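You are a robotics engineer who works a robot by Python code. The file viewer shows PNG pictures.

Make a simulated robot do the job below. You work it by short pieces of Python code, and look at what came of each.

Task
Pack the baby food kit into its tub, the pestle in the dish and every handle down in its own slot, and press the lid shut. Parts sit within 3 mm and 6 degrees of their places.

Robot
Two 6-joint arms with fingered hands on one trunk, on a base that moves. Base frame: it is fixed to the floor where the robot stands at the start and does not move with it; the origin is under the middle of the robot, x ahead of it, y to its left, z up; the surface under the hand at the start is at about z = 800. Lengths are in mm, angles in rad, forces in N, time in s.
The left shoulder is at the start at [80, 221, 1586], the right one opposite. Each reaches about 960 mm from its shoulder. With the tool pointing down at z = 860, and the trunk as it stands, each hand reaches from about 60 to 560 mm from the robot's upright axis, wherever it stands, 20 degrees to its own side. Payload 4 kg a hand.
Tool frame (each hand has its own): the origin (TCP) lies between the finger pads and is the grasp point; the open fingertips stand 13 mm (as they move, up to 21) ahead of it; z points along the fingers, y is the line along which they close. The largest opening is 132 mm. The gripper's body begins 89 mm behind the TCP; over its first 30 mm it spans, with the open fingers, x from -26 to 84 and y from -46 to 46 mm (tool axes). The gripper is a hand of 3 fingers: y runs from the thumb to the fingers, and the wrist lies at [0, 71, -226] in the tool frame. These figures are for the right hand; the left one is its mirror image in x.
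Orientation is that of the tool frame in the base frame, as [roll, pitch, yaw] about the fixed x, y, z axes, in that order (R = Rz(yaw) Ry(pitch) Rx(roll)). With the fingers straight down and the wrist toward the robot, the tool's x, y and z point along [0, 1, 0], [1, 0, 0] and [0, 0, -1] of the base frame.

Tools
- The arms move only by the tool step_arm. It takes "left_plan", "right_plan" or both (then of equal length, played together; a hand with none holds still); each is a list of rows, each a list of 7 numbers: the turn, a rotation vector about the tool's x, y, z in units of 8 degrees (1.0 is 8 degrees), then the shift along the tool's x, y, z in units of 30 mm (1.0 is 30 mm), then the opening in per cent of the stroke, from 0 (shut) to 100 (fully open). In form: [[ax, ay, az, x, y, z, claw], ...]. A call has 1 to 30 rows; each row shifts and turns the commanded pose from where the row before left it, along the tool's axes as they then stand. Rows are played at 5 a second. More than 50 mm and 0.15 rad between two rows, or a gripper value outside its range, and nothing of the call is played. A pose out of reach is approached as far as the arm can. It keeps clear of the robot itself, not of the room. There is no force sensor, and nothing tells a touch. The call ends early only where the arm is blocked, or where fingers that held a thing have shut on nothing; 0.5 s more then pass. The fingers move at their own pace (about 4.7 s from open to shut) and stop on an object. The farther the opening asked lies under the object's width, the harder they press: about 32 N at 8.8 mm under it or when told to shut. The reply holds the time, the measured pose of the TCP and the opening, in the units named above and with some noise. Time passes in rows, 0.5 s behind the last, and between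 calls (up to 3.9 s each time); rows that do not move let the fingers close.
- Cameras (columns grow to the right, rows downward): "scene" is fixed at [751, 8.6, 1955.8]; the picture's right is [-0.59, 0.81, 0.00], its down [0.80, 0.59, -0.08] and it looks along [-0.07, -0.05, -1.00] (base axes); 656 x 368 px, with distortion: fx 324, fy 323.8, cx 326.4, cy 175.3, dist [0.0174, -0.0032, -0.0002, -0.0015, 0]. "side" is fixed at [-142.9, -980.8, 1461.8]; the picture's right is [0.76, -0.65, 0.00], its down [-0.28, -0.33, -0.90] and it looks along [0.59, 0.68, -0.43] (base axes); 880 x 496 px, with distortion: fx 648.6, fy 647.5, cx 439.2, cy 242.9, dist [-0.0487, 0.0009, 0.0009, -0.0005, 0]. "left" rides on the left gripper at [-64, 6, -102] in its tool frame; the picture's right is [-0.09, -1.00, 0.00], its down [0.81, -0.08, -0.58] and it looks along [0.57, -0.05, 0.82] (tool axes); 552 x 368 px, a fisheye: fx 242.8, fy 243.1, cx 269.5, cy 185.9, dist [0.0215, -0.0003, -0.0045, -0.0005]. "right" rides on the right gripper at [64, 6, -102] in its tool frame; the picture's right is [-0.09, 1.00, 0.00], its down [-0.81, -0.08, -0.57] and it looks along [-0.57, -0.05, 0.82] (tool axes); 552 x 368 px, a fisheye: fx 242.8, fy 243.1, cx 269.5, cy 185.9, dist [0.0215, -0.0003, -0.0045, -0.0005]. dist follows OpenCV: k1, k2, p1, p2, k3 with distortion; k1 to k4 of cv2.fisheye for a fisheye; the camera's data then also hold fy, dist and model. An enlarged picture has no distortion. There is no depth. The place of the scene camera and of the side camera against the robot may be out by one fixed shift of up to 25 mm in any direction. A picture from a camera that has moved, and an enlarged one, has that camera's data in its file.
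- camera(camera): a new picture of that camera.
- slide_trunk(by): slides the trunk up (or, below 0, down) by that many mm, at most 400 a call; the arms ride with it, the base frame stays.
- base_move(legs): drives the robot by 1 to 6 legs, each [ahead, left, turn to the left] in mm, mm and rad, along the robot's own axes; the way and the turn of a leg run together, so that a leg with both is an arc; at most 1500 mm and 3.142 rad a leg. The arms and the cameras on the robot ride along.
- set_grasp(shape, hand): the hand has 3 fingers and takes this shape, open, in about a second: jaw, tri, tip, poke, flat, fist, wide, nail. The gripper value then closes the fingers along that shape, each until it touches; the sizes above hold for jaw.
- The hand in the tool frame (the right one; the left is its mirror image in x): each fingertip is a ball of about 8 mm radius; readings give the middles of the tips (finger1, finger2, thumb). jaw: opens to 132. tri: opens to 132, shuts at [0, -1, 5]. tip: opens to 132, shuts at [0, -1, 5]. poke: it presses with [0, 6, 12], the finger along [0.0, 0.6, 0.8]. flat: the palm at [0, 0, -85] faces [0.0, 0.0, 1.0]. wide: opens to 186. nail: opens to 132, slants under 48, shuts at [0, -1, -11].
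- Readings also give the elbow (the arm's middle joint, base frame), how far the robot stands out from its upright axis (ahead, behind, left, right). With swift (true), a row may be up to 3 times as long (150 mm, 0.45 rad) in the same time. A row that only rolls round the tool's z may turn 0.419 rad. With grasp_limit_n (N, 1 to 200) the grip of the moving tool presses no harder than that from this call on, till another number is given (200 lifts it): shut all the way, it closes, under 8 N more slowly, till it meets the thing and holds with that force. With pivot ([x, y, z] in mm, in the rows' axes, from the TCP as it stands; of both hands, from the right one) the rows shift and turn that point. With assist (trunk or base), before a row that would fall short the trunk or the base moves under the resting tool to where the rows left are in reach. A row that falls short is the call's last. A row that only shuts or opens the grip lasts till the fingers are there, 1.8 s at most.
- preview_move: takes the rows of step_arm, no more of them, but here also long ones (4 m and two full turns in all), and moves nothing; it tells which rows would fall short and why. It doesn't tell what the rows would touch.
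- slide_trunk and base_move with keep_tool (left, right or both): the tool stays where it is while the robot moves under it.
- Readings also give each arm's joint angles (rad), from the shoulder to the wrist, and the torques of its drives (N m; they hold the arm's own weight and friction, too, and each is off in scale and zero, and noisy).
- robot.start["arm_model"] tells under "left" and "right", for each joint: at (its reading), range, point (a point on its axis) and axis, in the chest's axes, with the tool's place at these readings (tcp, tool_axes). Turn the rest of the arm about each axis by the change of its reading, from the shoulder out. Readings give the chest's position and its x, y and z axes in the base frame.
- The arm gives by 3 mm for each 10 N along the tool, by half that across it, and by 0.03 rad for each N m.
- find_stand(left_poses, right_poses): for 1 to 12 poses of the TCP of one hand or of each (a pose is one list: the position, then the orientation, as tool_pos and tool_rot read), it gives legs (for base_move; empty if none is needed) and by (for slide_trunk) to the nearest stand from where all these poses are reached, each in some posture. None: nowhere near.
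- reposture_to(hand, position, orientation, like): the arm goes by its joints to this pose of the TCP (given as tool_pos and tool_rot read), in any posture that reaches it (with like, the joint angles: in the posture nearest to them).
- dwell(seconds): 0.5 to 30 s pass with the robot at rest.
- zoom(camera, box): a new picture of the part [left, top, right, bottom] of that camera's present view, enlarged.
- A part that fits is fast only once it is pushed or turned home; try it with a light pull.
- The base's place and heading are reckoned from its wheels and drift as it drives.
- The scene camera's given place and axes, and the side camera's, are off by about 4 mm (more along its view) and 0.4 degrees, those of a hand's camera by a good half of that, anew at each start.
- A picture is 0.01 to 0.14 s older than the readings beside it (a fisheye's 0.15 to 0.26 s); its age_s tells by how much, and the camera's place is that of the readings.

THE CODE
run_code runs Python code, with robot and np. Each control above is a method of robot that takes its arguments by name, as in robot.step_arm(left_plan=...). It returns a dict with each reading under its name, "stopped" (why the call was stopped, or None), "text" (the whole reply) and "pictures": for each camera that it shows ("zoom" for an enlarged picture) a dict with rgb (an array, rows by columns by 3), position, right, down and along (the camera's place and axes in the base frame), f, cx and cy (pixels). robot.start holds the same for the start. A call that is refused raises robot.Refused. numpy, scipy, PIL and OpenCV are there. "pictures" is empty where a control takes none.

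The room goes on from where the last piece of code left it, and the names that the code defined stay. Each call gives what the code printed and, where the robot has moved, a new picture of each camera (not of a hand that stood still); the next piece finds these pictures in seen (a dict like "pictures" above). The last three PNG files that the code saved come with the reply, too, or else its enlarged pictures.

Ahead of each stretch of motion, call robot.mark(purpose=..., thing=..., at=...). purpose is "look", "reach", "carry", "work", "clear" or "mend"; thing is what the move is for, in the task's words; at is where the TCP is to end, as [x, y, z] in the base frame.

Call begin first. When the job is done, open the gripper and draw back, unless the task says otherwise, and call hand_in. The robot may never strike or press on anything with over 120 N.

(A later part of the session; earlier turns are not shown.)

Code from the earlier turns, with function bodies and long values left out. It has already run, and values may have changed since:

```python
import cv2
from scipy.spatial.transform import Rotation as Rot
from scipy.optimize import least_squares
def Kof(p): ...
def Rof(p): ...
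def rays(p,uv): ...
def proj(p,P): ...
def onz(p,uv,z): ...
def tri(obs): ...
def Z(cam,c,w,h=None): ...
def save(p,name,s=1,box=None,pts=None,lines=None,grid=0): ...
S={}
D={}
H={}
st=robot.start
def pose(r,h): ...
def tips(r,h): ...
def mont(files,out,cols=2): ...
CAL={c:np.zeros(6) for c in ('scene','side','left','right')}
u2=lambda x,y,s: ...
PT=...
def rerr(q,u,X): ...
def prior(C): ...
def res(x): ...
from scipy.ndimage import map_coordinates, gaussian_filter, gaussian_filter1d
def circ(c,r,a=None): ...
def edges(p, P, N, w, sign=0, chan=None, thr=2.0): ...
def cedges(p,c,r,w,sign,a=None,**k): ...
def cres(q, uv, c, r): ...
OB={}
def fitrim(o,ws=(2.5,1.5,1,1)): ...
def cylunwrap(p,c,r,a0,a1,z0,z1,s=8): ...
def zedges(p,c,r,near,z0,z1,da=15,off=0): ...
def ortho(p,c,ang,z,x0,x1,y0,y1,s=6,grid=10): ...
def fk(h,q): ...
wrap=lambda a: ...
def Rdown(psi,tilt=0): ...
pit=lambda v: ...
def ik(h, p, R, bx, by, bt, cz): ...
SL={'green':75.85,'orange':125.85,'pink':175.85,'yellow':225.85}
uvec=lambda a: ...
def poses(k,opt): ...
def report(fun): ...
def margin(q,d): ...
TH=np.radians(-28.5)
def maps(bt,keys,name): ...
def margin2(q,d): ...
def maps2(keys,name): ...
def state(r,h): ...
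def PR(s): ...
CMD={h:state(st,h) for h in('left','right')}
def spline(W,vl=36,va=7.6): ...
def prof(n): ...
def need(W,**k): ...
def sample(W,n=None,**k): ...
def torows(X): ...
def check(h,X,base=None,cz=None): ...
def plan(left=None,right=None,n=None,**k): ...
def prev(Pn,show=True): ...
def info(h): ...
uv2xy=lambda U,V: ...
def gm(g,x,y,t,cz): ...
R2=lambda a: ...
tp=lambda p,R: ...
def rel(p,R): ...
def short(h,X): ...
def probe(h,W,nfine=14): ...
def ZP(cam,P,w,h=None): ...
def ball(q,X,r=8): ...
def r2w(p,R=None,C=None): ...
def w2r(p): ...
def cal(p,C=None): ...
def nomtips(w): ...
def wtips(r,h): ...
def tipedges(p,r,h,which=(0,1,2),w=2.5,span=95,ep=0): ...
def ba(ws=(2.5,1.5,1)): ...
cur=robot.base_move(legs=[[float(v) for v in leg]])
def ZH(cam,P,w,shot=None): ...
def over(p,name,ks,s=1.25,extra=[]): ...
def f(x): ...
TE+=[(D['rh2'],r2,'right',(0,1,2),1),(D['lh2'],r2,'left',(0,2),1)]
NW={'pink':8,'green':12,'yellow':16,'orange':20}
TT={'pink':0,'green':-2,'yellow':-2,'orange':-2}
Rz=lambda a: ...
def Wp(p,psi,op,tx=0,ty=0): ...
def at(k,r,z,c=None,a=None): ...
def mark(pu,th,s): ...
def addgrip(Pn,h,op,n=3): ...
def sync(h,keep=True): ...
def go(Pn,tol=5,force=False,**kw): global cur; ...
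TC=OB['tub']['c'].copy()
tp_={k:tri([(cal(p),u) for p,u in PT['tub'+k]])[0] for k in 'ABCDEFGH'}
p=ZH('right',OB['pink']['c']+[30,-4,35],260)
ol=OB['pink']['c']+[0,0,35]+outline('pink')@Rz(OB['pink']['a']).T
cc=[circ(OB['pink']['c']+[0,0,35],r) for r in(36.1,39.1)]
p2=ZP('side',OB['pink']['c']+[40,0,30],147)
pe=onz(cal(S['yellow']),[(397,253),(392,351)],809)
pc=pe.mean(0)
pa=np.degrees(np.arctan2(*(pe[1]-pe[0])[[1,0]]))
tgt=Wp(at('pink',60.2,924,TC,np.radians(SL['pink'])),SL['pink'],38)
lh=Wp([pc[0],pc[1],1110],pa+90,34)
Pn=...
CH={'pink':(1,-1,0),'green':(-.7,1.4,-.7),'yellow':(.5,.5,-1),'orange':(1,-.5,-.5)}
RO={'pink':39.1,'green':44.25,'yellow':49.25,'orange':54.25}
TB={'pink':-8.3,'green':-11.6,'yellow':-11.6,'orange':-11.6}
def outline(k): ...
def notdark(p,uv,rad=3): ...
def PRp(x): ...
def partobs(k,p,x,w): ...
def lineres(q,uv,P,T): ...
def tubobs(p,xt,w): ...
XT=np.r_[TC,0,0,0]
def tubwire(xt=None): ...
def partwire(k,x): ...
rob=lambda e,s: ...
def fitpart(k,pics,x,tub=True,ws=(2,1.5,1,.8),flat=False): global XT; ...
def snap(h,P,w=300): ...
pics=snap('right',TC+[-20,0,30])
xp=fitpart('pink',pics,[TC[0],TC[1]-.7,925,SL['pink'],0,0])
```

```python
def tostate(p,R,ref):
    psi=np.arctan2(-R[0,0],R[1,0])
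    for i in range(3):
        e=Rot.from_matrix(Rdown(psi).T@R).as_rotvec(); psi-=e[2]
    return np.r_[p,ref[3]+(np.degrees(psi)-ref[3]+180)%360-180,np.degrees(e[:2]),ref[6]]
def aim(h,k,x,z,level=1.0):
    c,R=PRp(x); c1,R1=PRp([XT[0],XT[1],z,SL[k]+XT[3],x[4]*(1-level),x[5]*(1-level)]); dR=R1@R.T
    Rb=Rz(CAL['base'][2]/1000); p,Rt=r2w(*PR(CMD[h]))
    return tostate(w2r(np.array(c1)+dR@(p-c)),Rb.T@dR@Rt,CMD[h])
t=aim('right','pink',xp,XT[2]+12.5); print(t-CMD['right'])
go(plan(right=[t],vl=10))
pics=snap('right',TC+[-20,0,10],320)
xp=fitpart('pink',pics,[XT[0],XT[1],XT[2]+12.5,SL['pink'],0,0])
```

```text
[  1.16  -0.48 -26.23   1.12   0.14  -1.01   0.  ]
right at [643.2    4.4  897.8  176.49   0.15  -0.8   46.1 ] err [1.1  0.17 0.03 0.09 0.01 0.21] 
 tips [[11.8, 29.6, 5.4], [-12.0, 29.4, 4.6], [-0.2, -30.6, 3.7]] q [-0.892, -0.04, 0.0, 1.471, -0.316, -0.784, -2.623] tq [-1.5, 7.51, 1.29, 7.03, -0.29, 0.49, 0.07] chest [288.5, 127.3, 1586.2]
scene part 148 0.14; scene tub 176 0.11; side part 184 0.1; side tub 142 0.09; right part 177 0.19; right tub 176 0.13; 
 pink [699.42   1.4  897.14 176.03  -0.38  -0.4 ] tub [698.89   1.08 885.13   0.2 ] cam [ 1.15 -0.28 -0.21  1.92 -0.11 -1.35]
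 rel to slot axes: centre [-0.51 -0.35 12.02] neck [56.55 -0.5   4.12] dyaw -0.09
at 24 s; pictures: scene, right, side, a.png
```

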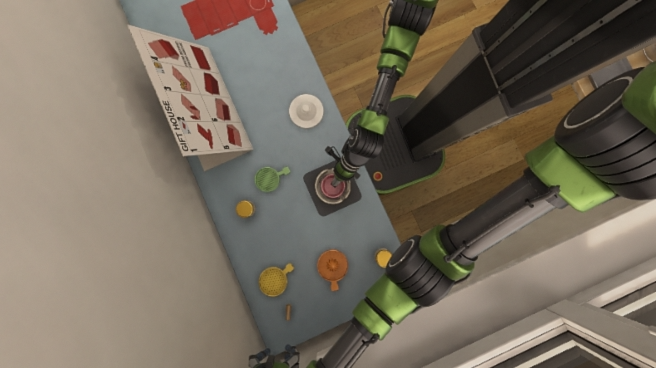

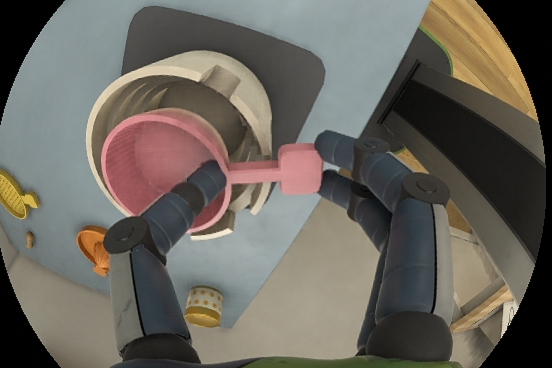

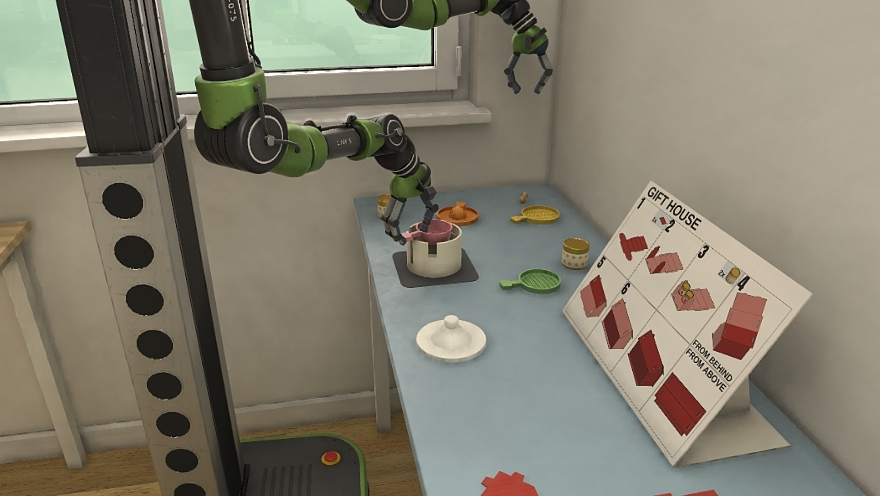

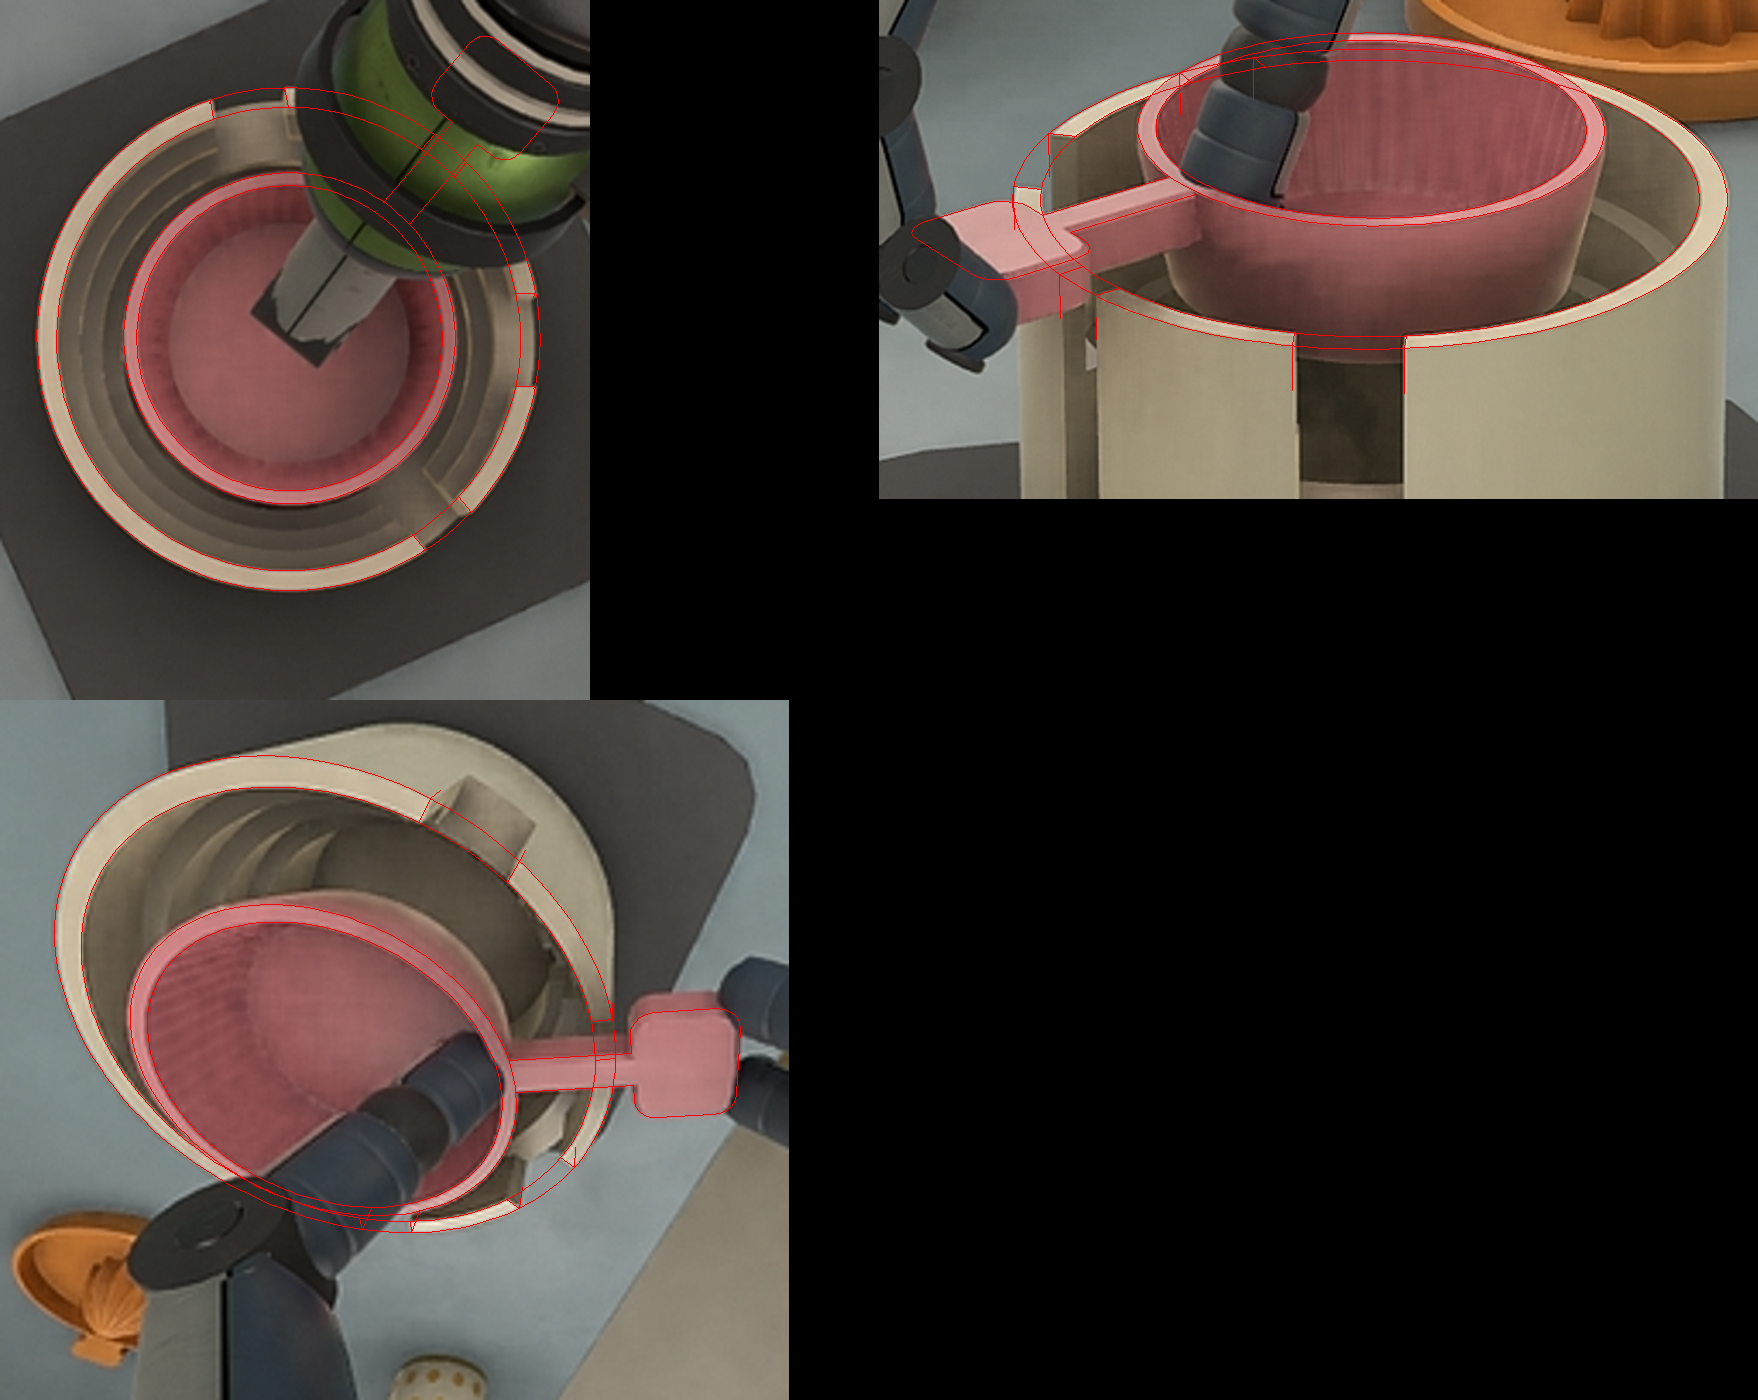

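```python
t=aim('right','pink',xp,xp[2]-1.5,0.7); t2=t.copy(); t2[2]+=850-(xp[2]-1.5)
go(plan(right=[t,t2],vl=8))
pics=snap('right',TC+[-20,0,-20],340)
xp=fitpart('pink',pics,[XT[0],XT[1],850,SL['pink'],0,0])
```

```text
right at [641.6    3.7  852.1  176.49   0.03  -0.8   46.1 ] err [ 0.04 -0.13  1.76  0.   -0.38 -0.06] 
 tips [[11.8, 29.6, 5.4], [-12.0, 29.4, 4.6], [-0.2, -30.6, 3.7]] q [-0.892, 0.002, 0.0, 1.281, -0.375, -0.644, -2.545] tq [-1.84, 8.55, 1.17, 6.41, -0.24, 0.39, 0.04] chest [288.5, 127.4, 1586.2]
scene part 150 0.14; scene tub 170 0.13; side part 63 0.11; side tub 200 0.09; right part 144 0.46; right tub 193 0.09; 
 pink [699.01   1.65 850.35 175.96   0.09  -0.51] tub [699.     1.07 885.06   0.15] cam [ 1.33  1.3  -0.49 -0.8   2.1  -1.11]
 rel to slot axes: centre [  0.03  -0.58 -34.71] neck [ 57.1   -0.68 -42.5 ] dyaw -0.11
at 26 s; pictures: scene, right, side, a.png
```

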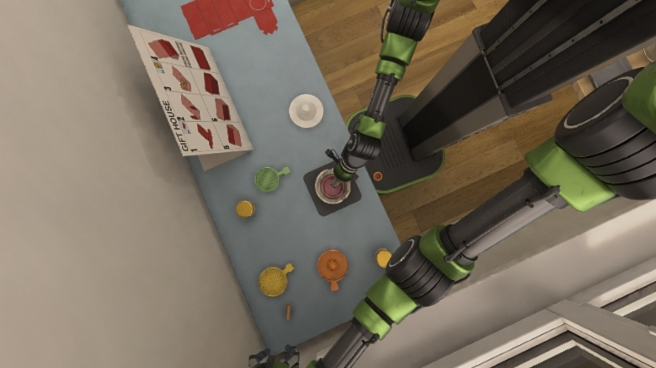

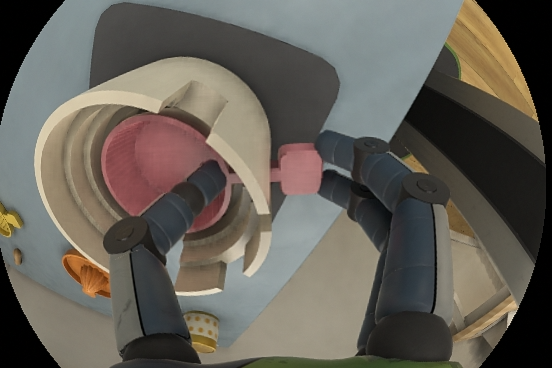

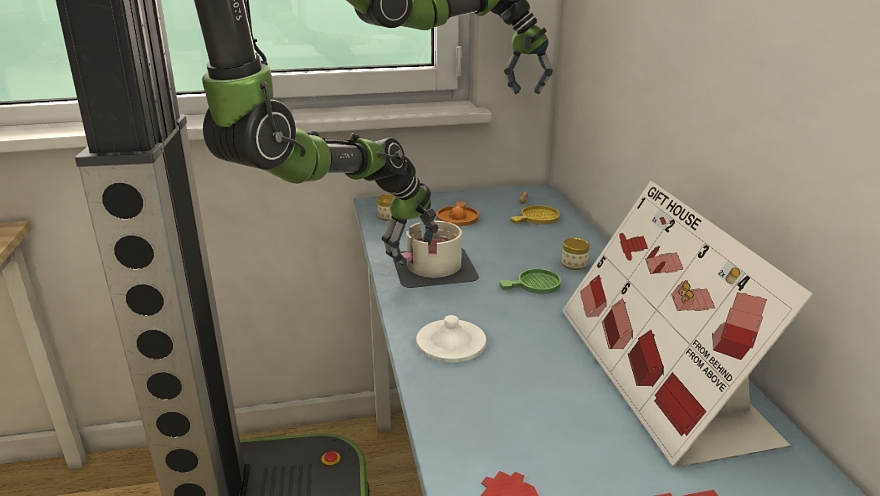

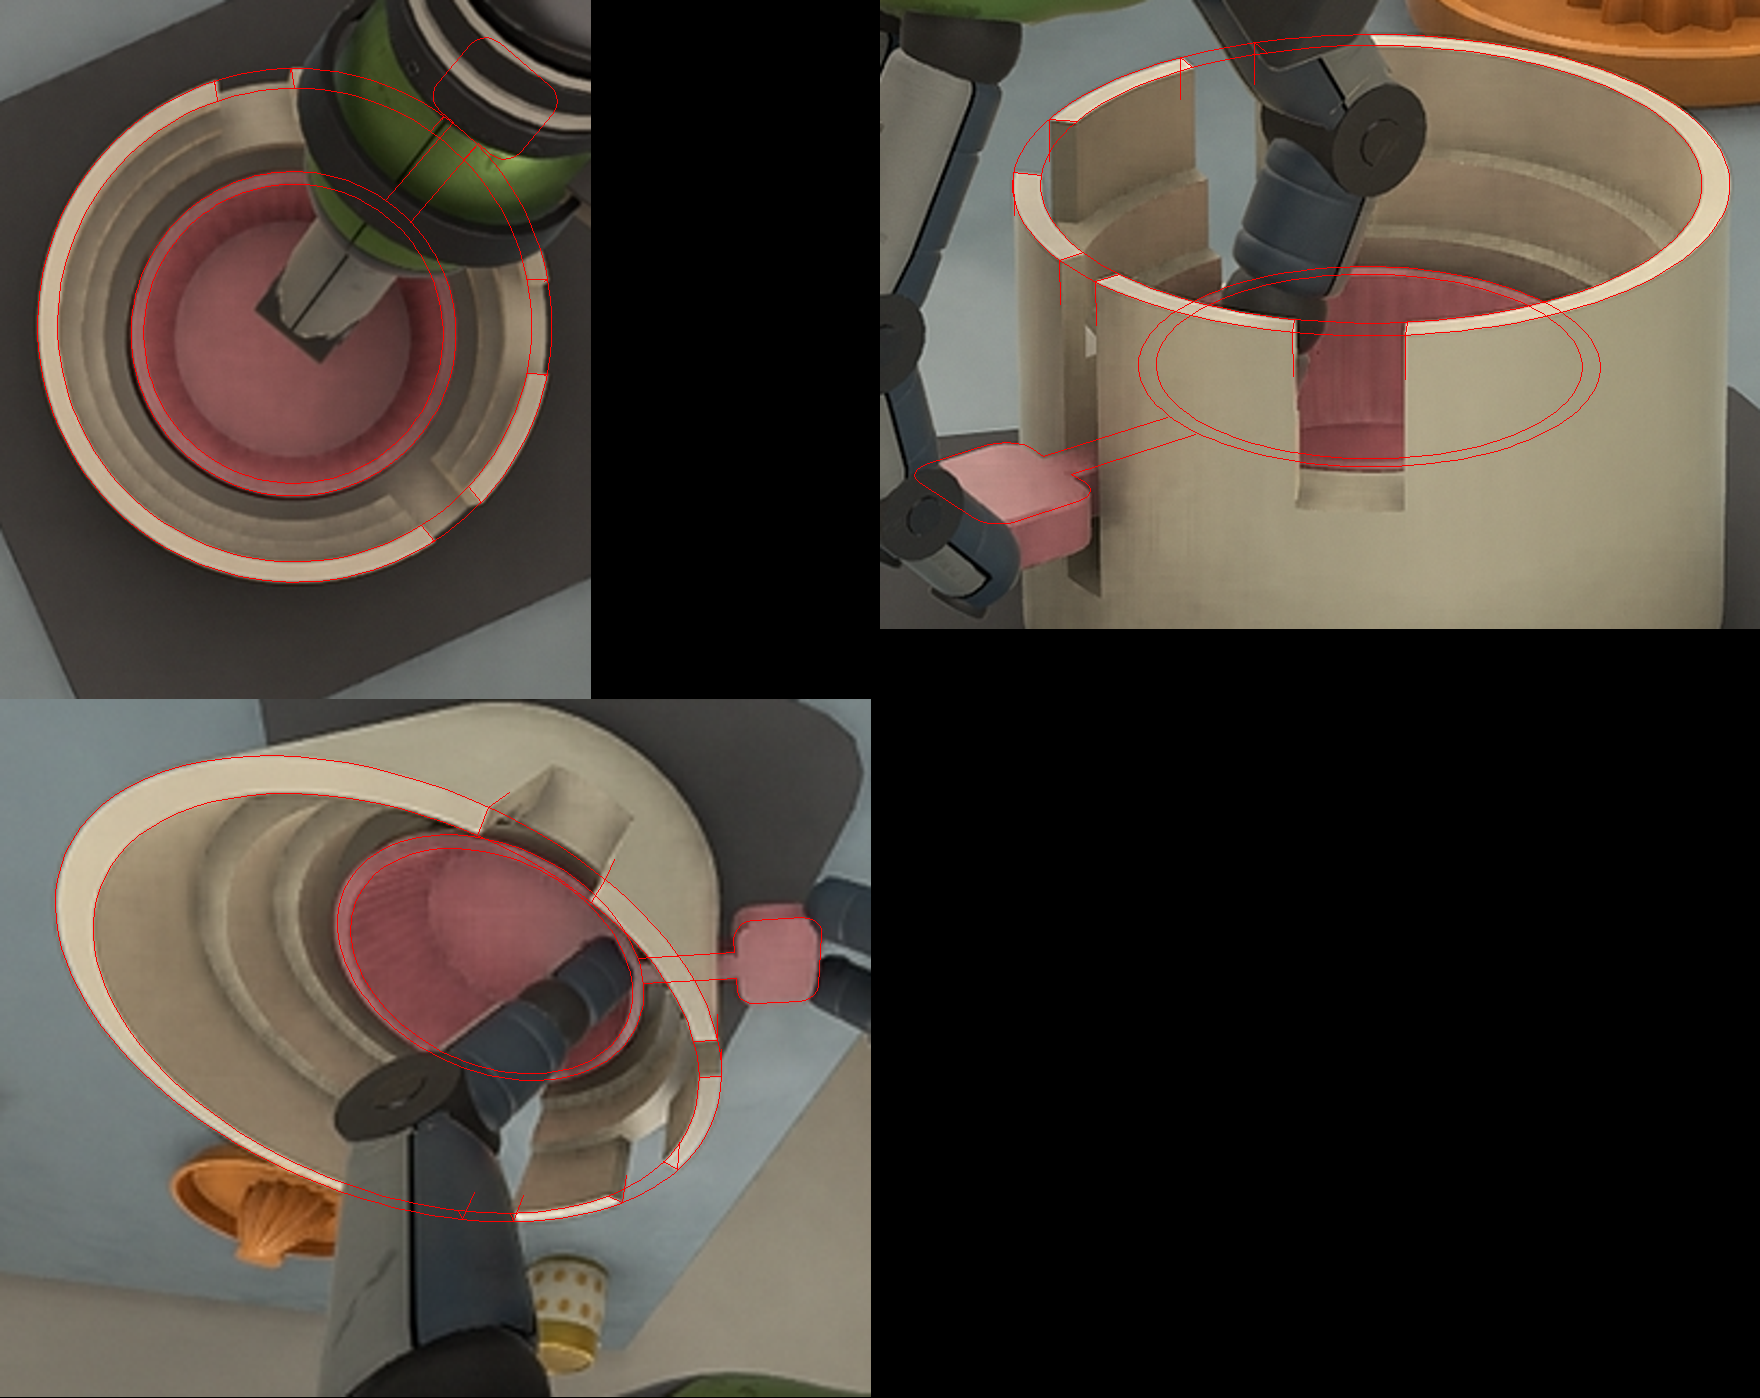

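```python
t=aim('right','pink',xp,838.8,0.5)
go(plan(right=[t],vl=5))
pics=snap('right',TC+[-20,0,-25],340)
xp=fitpart('pink',pics,[XT[0],XT[1],839,SL['pink'],0,0])
```

```text
right at [640.5    1.7  838.2  176.38   0.61  -0.69  46.1 ] err [-1.04 -1.43 -0.32 -0.23 -0.06  0.09] 
 tips [[11.8, 29.6, 5.4], [-12.0, 29.4, 4.6], [-0.2, -30.6, 3.7]] q [-0.892, 0.012, 0.0, 1.229, -0.408, -0.597, -2.512] tq [-0.89, 7.61, 0.68, 7.81, -0.04, 0.27, 0.06] chest [288.6, 127.4, 1586.2]
scene part 137 0.14; scene tub 169 0.13; side part 34 0.1; side tub 189 0.08; right part 96 0.17; right tub 189 0.03; 
 pink [698.66   0.25 837.92 176.43  -0.9   -0.39] tub [699.02   1.06 885.1    0.3 ] cam [ 2.07  1.14  1.54 -0.35  4.   -2.6 ]
 rel to slot axes: centre [  0.31   0.83 -47.17] neck [ 57.36   0.91 -55.08] dyaw 0.21
at 27 s; pictures: scene, right, side, a.png
```

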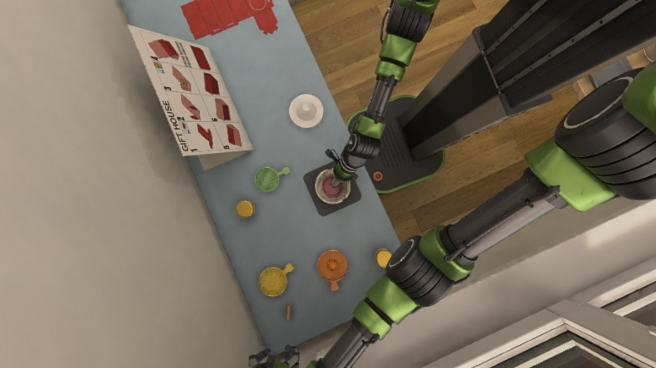

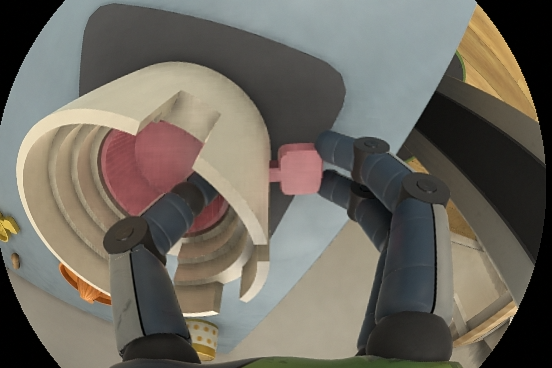

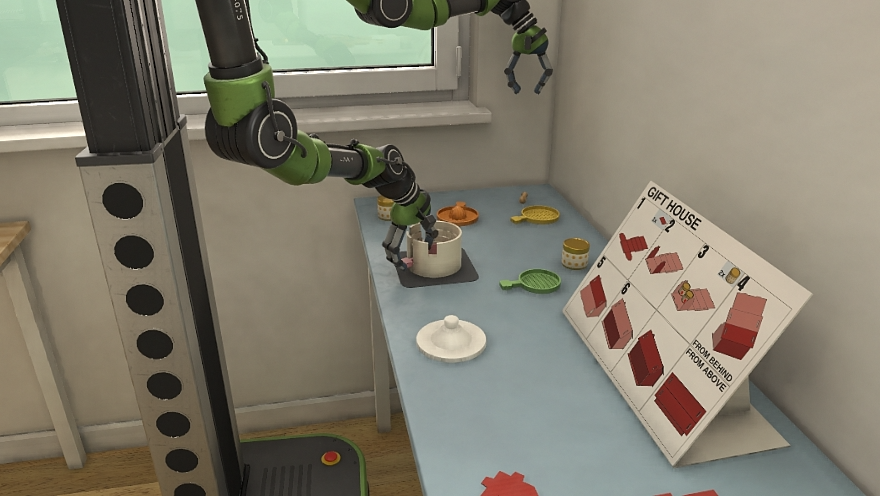

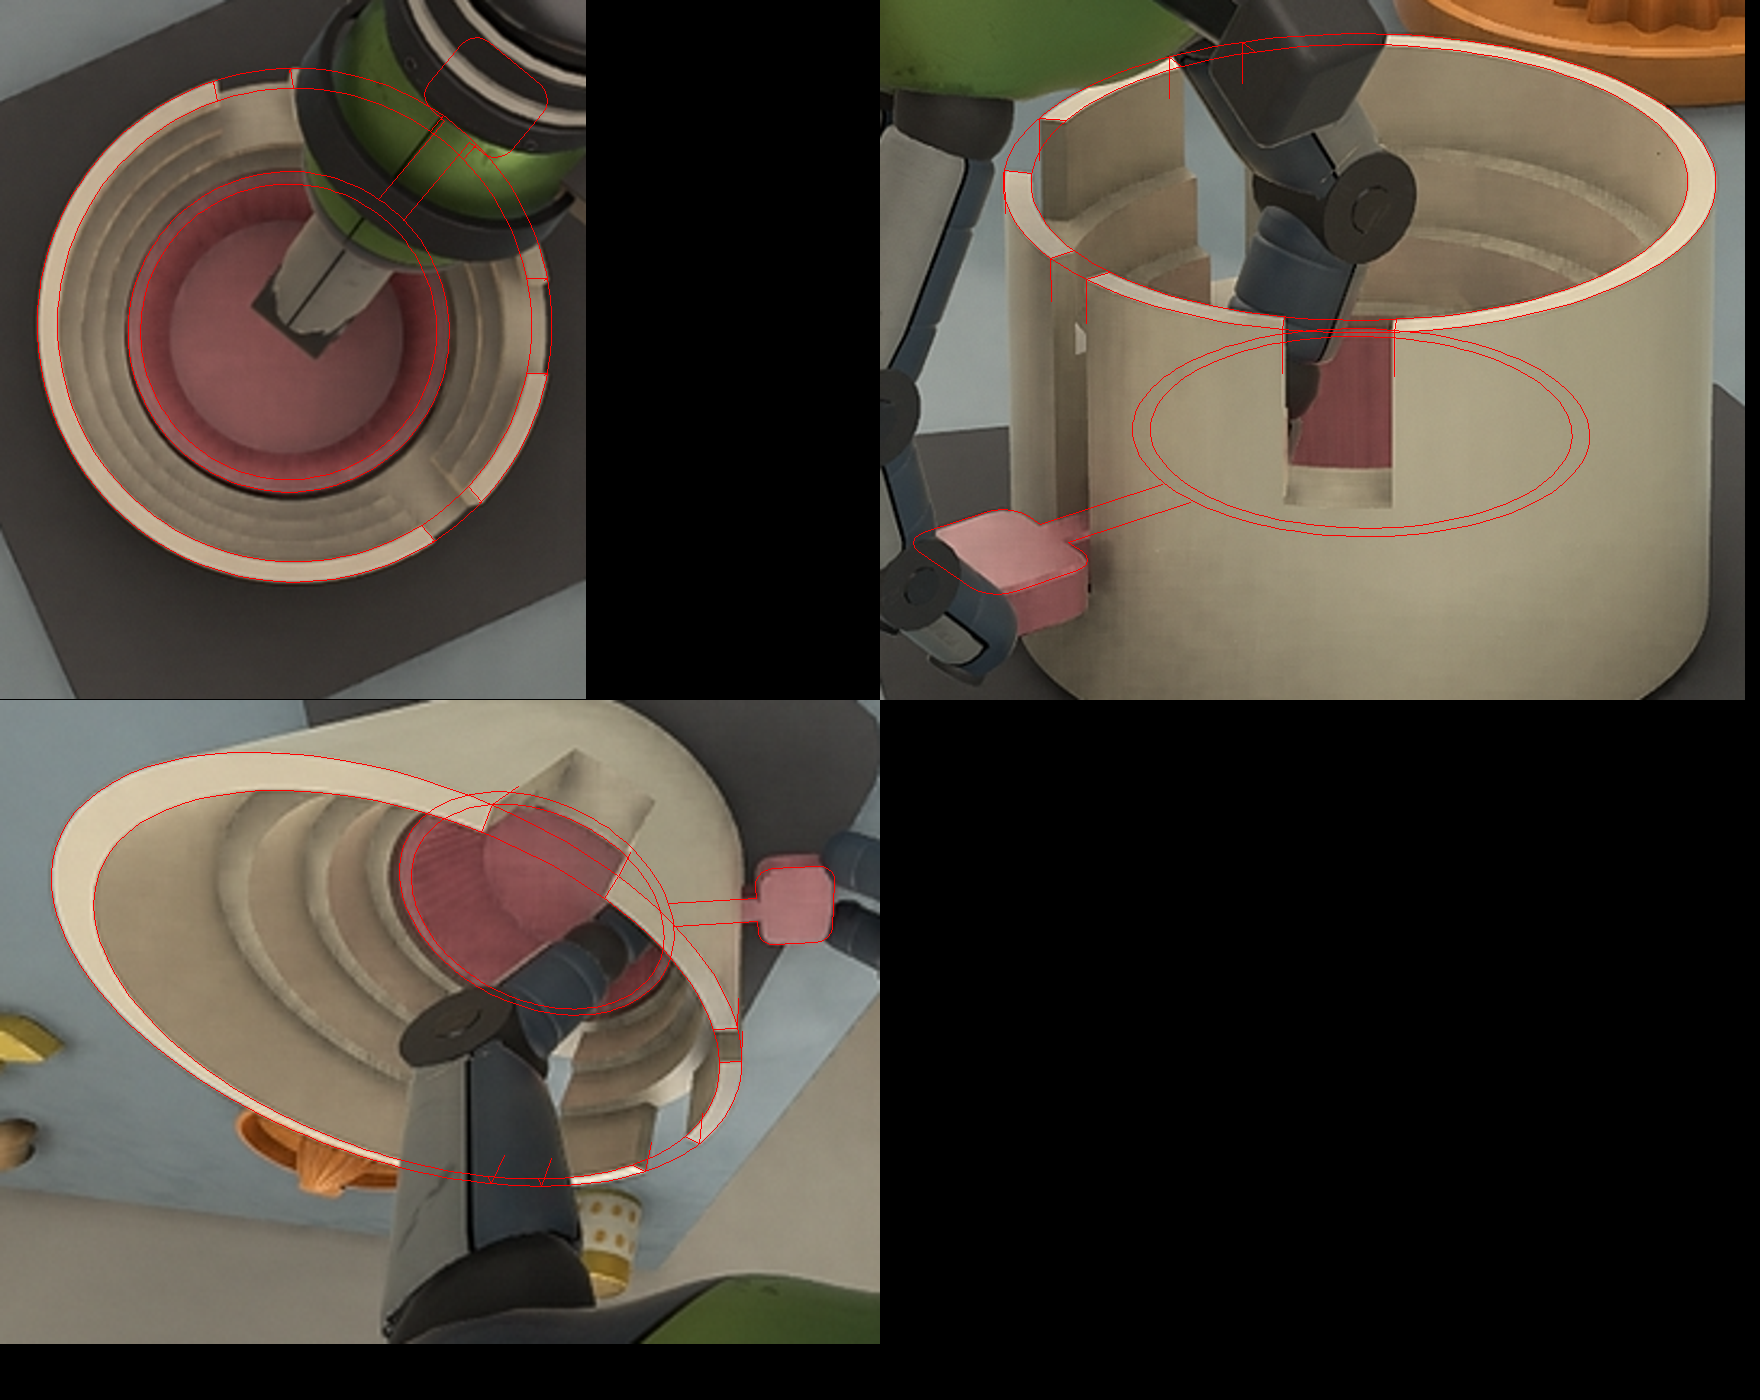

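```python
def pregrip(Pn,h,op,n=2):
    for hh in Pn:
        e=np.repeat(Pn[hh][:1],n,0)
        if hh==h: e[:,6]=op
        Pn[hh]=np.r_[Pn[hh][:1],e,Pn[hh][1:]]
    return Pn
CMD['right'][6]=58
up=CMD['right']+[0,0,72,0,0,0,0]
mark('clear','dish',up); go(pregrip(plan(right=[up],vl=22),'right',58,2))
gh=Wp(at('green',63,905),np.degrees(OB['green']['a']),58,2)
mark('reach','sieve',gh); go(plan(right=[[680,-60,925,168,1,0,58],gh]))
pics=[ZP('scene',TC,109),ZP('side',TC-[0,0,30],147)]
xp=fitpart('pink',pics,[XT[0],XT[1],838,SL['pink'],0,0])
save(pics[0],'t0.png',3,box=(170,40,490,330)); save(pics[1],'t1.png',2,box=(200,50,640,450)); mont(['t0.png','t1.png'],'b.png')
```

```text
right at [640.8    2.4  910.7  176.38   0.61  -0.69  57.  ] err [-0.74 -0.73  0.18 -0.23 -0.06  0.09] 
 tips [[12.1, 36.7, 4.7], [-11.4, 36.6, 5.4], [0.5, -37.6, 3.4]] q [-0.892, -0.056, 0.0, 1.525, -0.314, -0.812, -2.634] tq [-2.05, 6.59, 0.77, 7.93, -0.15, 0.25, 0.11] chest [288.4, 127.3, 1586.2]
right at [ 761.4  -175.7   905.9   151.17    1.75    0.06   57.  ] err [-0.27  0.17  0.9   0.06 -0.25  0.06] 
 tips [[12.1, 36.7, 4.7], [-11.4, 36.6, 5.4], [0.5, -37.6, 3.4]] q [-0.51, 0.267, 0.0, 1.11, -0.421, -0.735, -2.499] tq [-1.26, 13.41, 0.72, 6.84, -0.31, 0.51, 0.15] chest [289.0, 126.0, 1584.9]
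scene part 211 0.14; scene tub 212 0.14; side part 42 0.08; side tub 216 0.09; 
 pink [698.52   0.23 836.16 175.97  -2.34  -0.61] tub [698.85   1.13 885.17   0.13] cam [-0. -0.  0.  0. -0. -0.]
 rel to slot axes: centre [  0.26   0.92 -49.01] neck [ 57.35   0.52 -56.7 ] dyaw -0.08
at 32 s; pictures: scene, right, side, a.png, b.png
```

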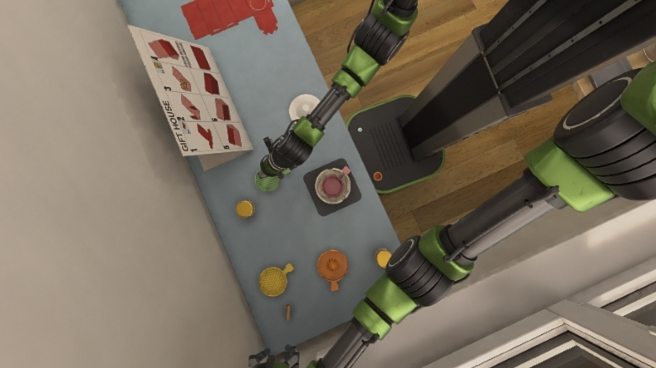

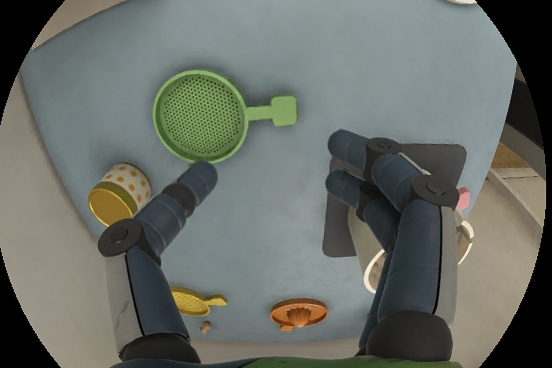

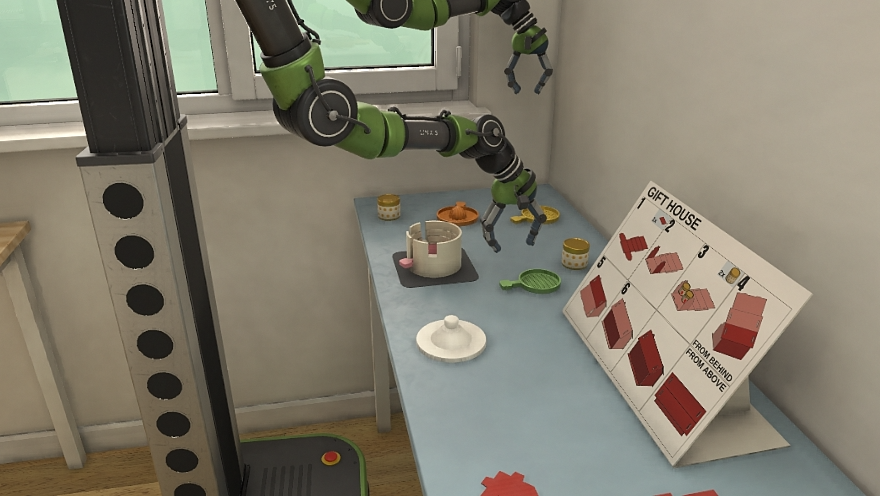

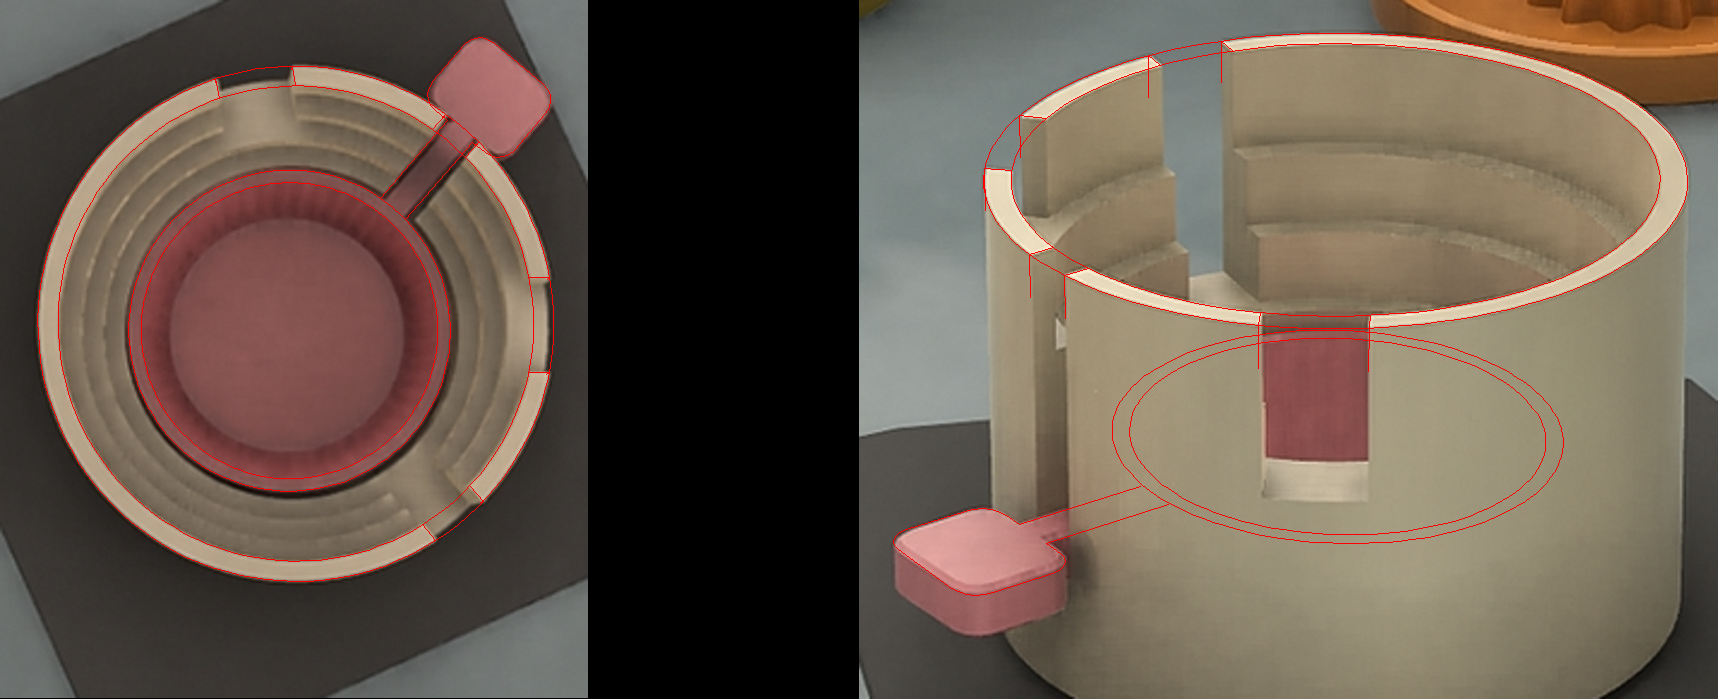

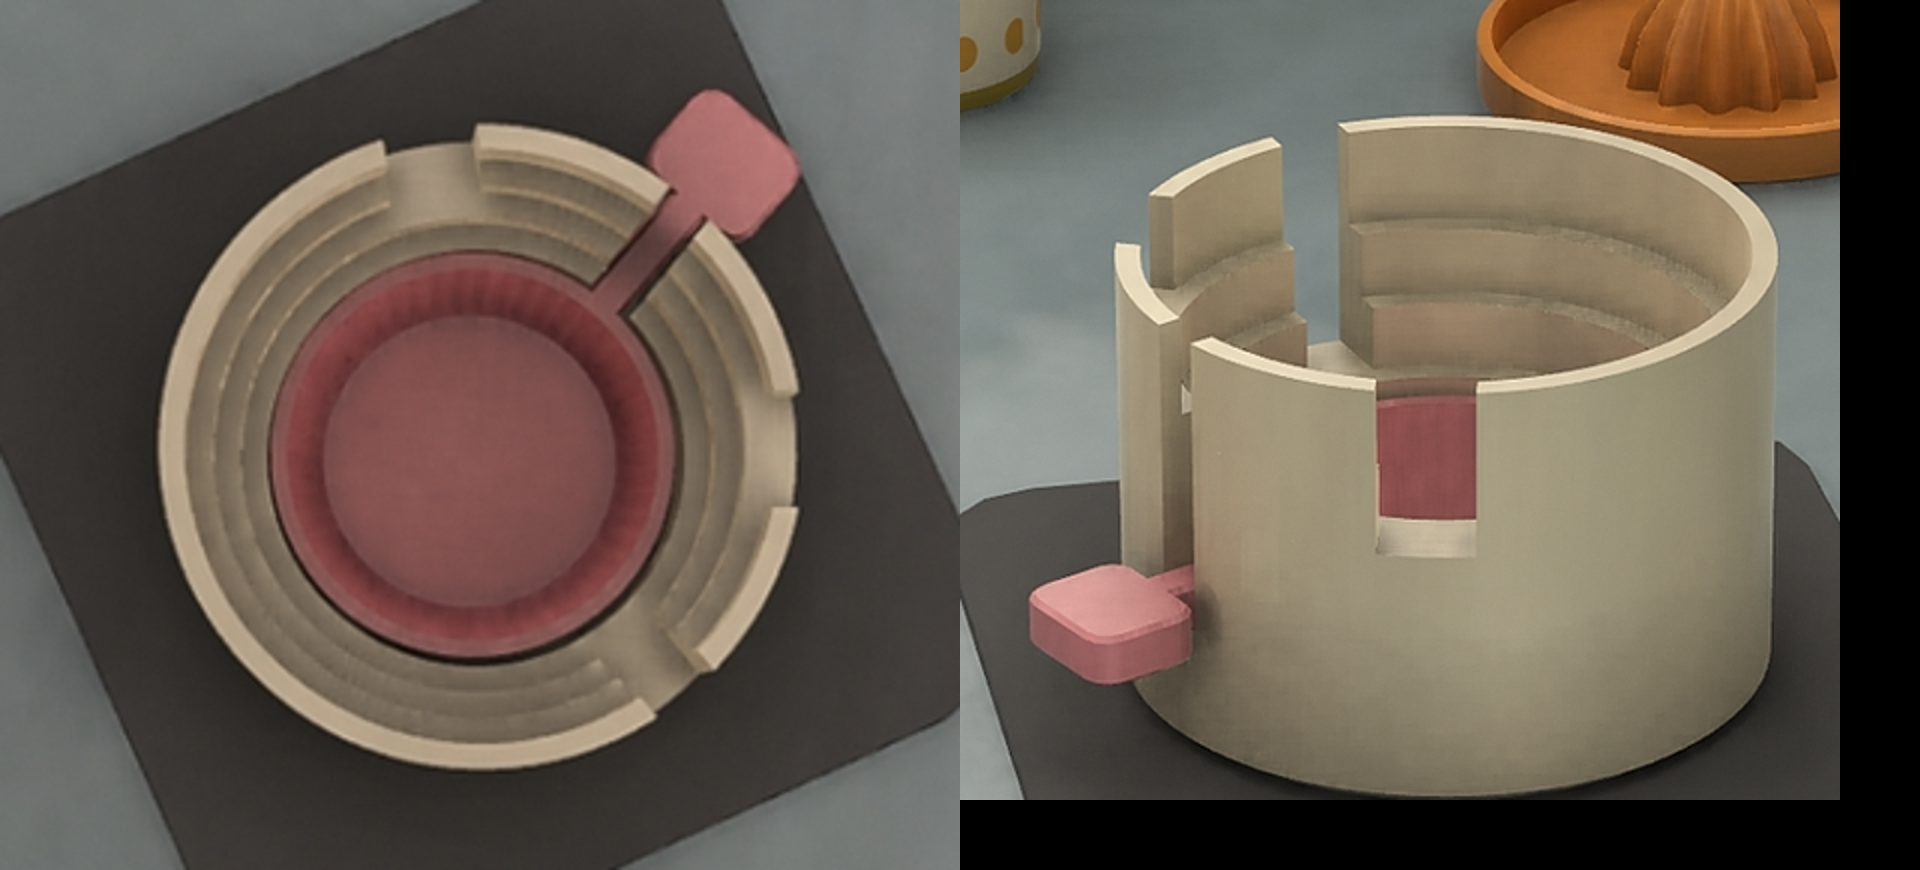

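```python
sc=cal(st['pictures']['scene']); sd=cal(st['pictures']['side'])
X,e=tri([(sc,(318,352)),(sd,(490,116))]); xy2uv=lambda X:np.r_[R2(-TH)@X[:2],X[2]]; print('sill',X,e,xy2uv(X))
print('sill edge',[xy2uv(v) for v in onz(sc,[(325,348),(450,288),(640,197)],X[2])])
print('wrist',xy2uv(pose(cur,'left')[0]+pose(cur,'left')[1]@[0,71,-226]),'elbow',xy2uv(np.array(cur['left_elbow'])))
print(check('right',[CMD['right']],cz=1325))
S['pe']=ZP('scene',pc,109); H['pe1']=ZH('left',pc,92)
H['g1']=ZH('right',OB['green']['c']+[-18,10,0],170,'s7'); OB['green']['v'].append(H['g1'])
D['rh5']=ZP('side',pose(cur,'right')[0],147); TE.append((D['rh5'],cur,'right',(0,1,2),1))
H['tipsL1']=ZH('left',pose(cur,'left')[0],200); TE.append((H['tipsL1'],cur,'left',(0,1,2),1))
ortho(S['pe'],pc,np.radians(pa),809,-40,40,-20,20,11).save('t0.png'); ortho(H['pe1'],pc,np.radians(pa),809,-40,40,-20,20,11).save('t1.png')
q=cal(H['tipsL1']); save(H['tipsL1'],'t2.png',1.3,lines=[proj(q,ball(q,r2w(X))) for X in wtips(cur,'left')])
p=ZP('side',pose(cur,'left')[0]+[0,0,40],147); save(p,'t3.png',1.9,box=(210,60,670,440),grid=20)
mont([f't{n}.png' for n in range(4)],'a.png')
```

```text
sill [1107.26  247.11 1021.89] [1.1522875066060319, 1.1522875066061047] [ 855.17  745.5  1021.89]
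sill edge [array([ 831.78,  744.36, 1021.89]), array([ 439.  ,  745.84, 1021.89]), array([-178.24,  745.11, 1021.89])]
wrist [ 876.23  698.86 1337.28] elbow [ 551.29  566.73 1338.3 ]
[[ -0.52   0.33   0.     1.8   -0.28  -1.46  -2.78 504.8 ]]
at 32 s; pictures: a.png
```

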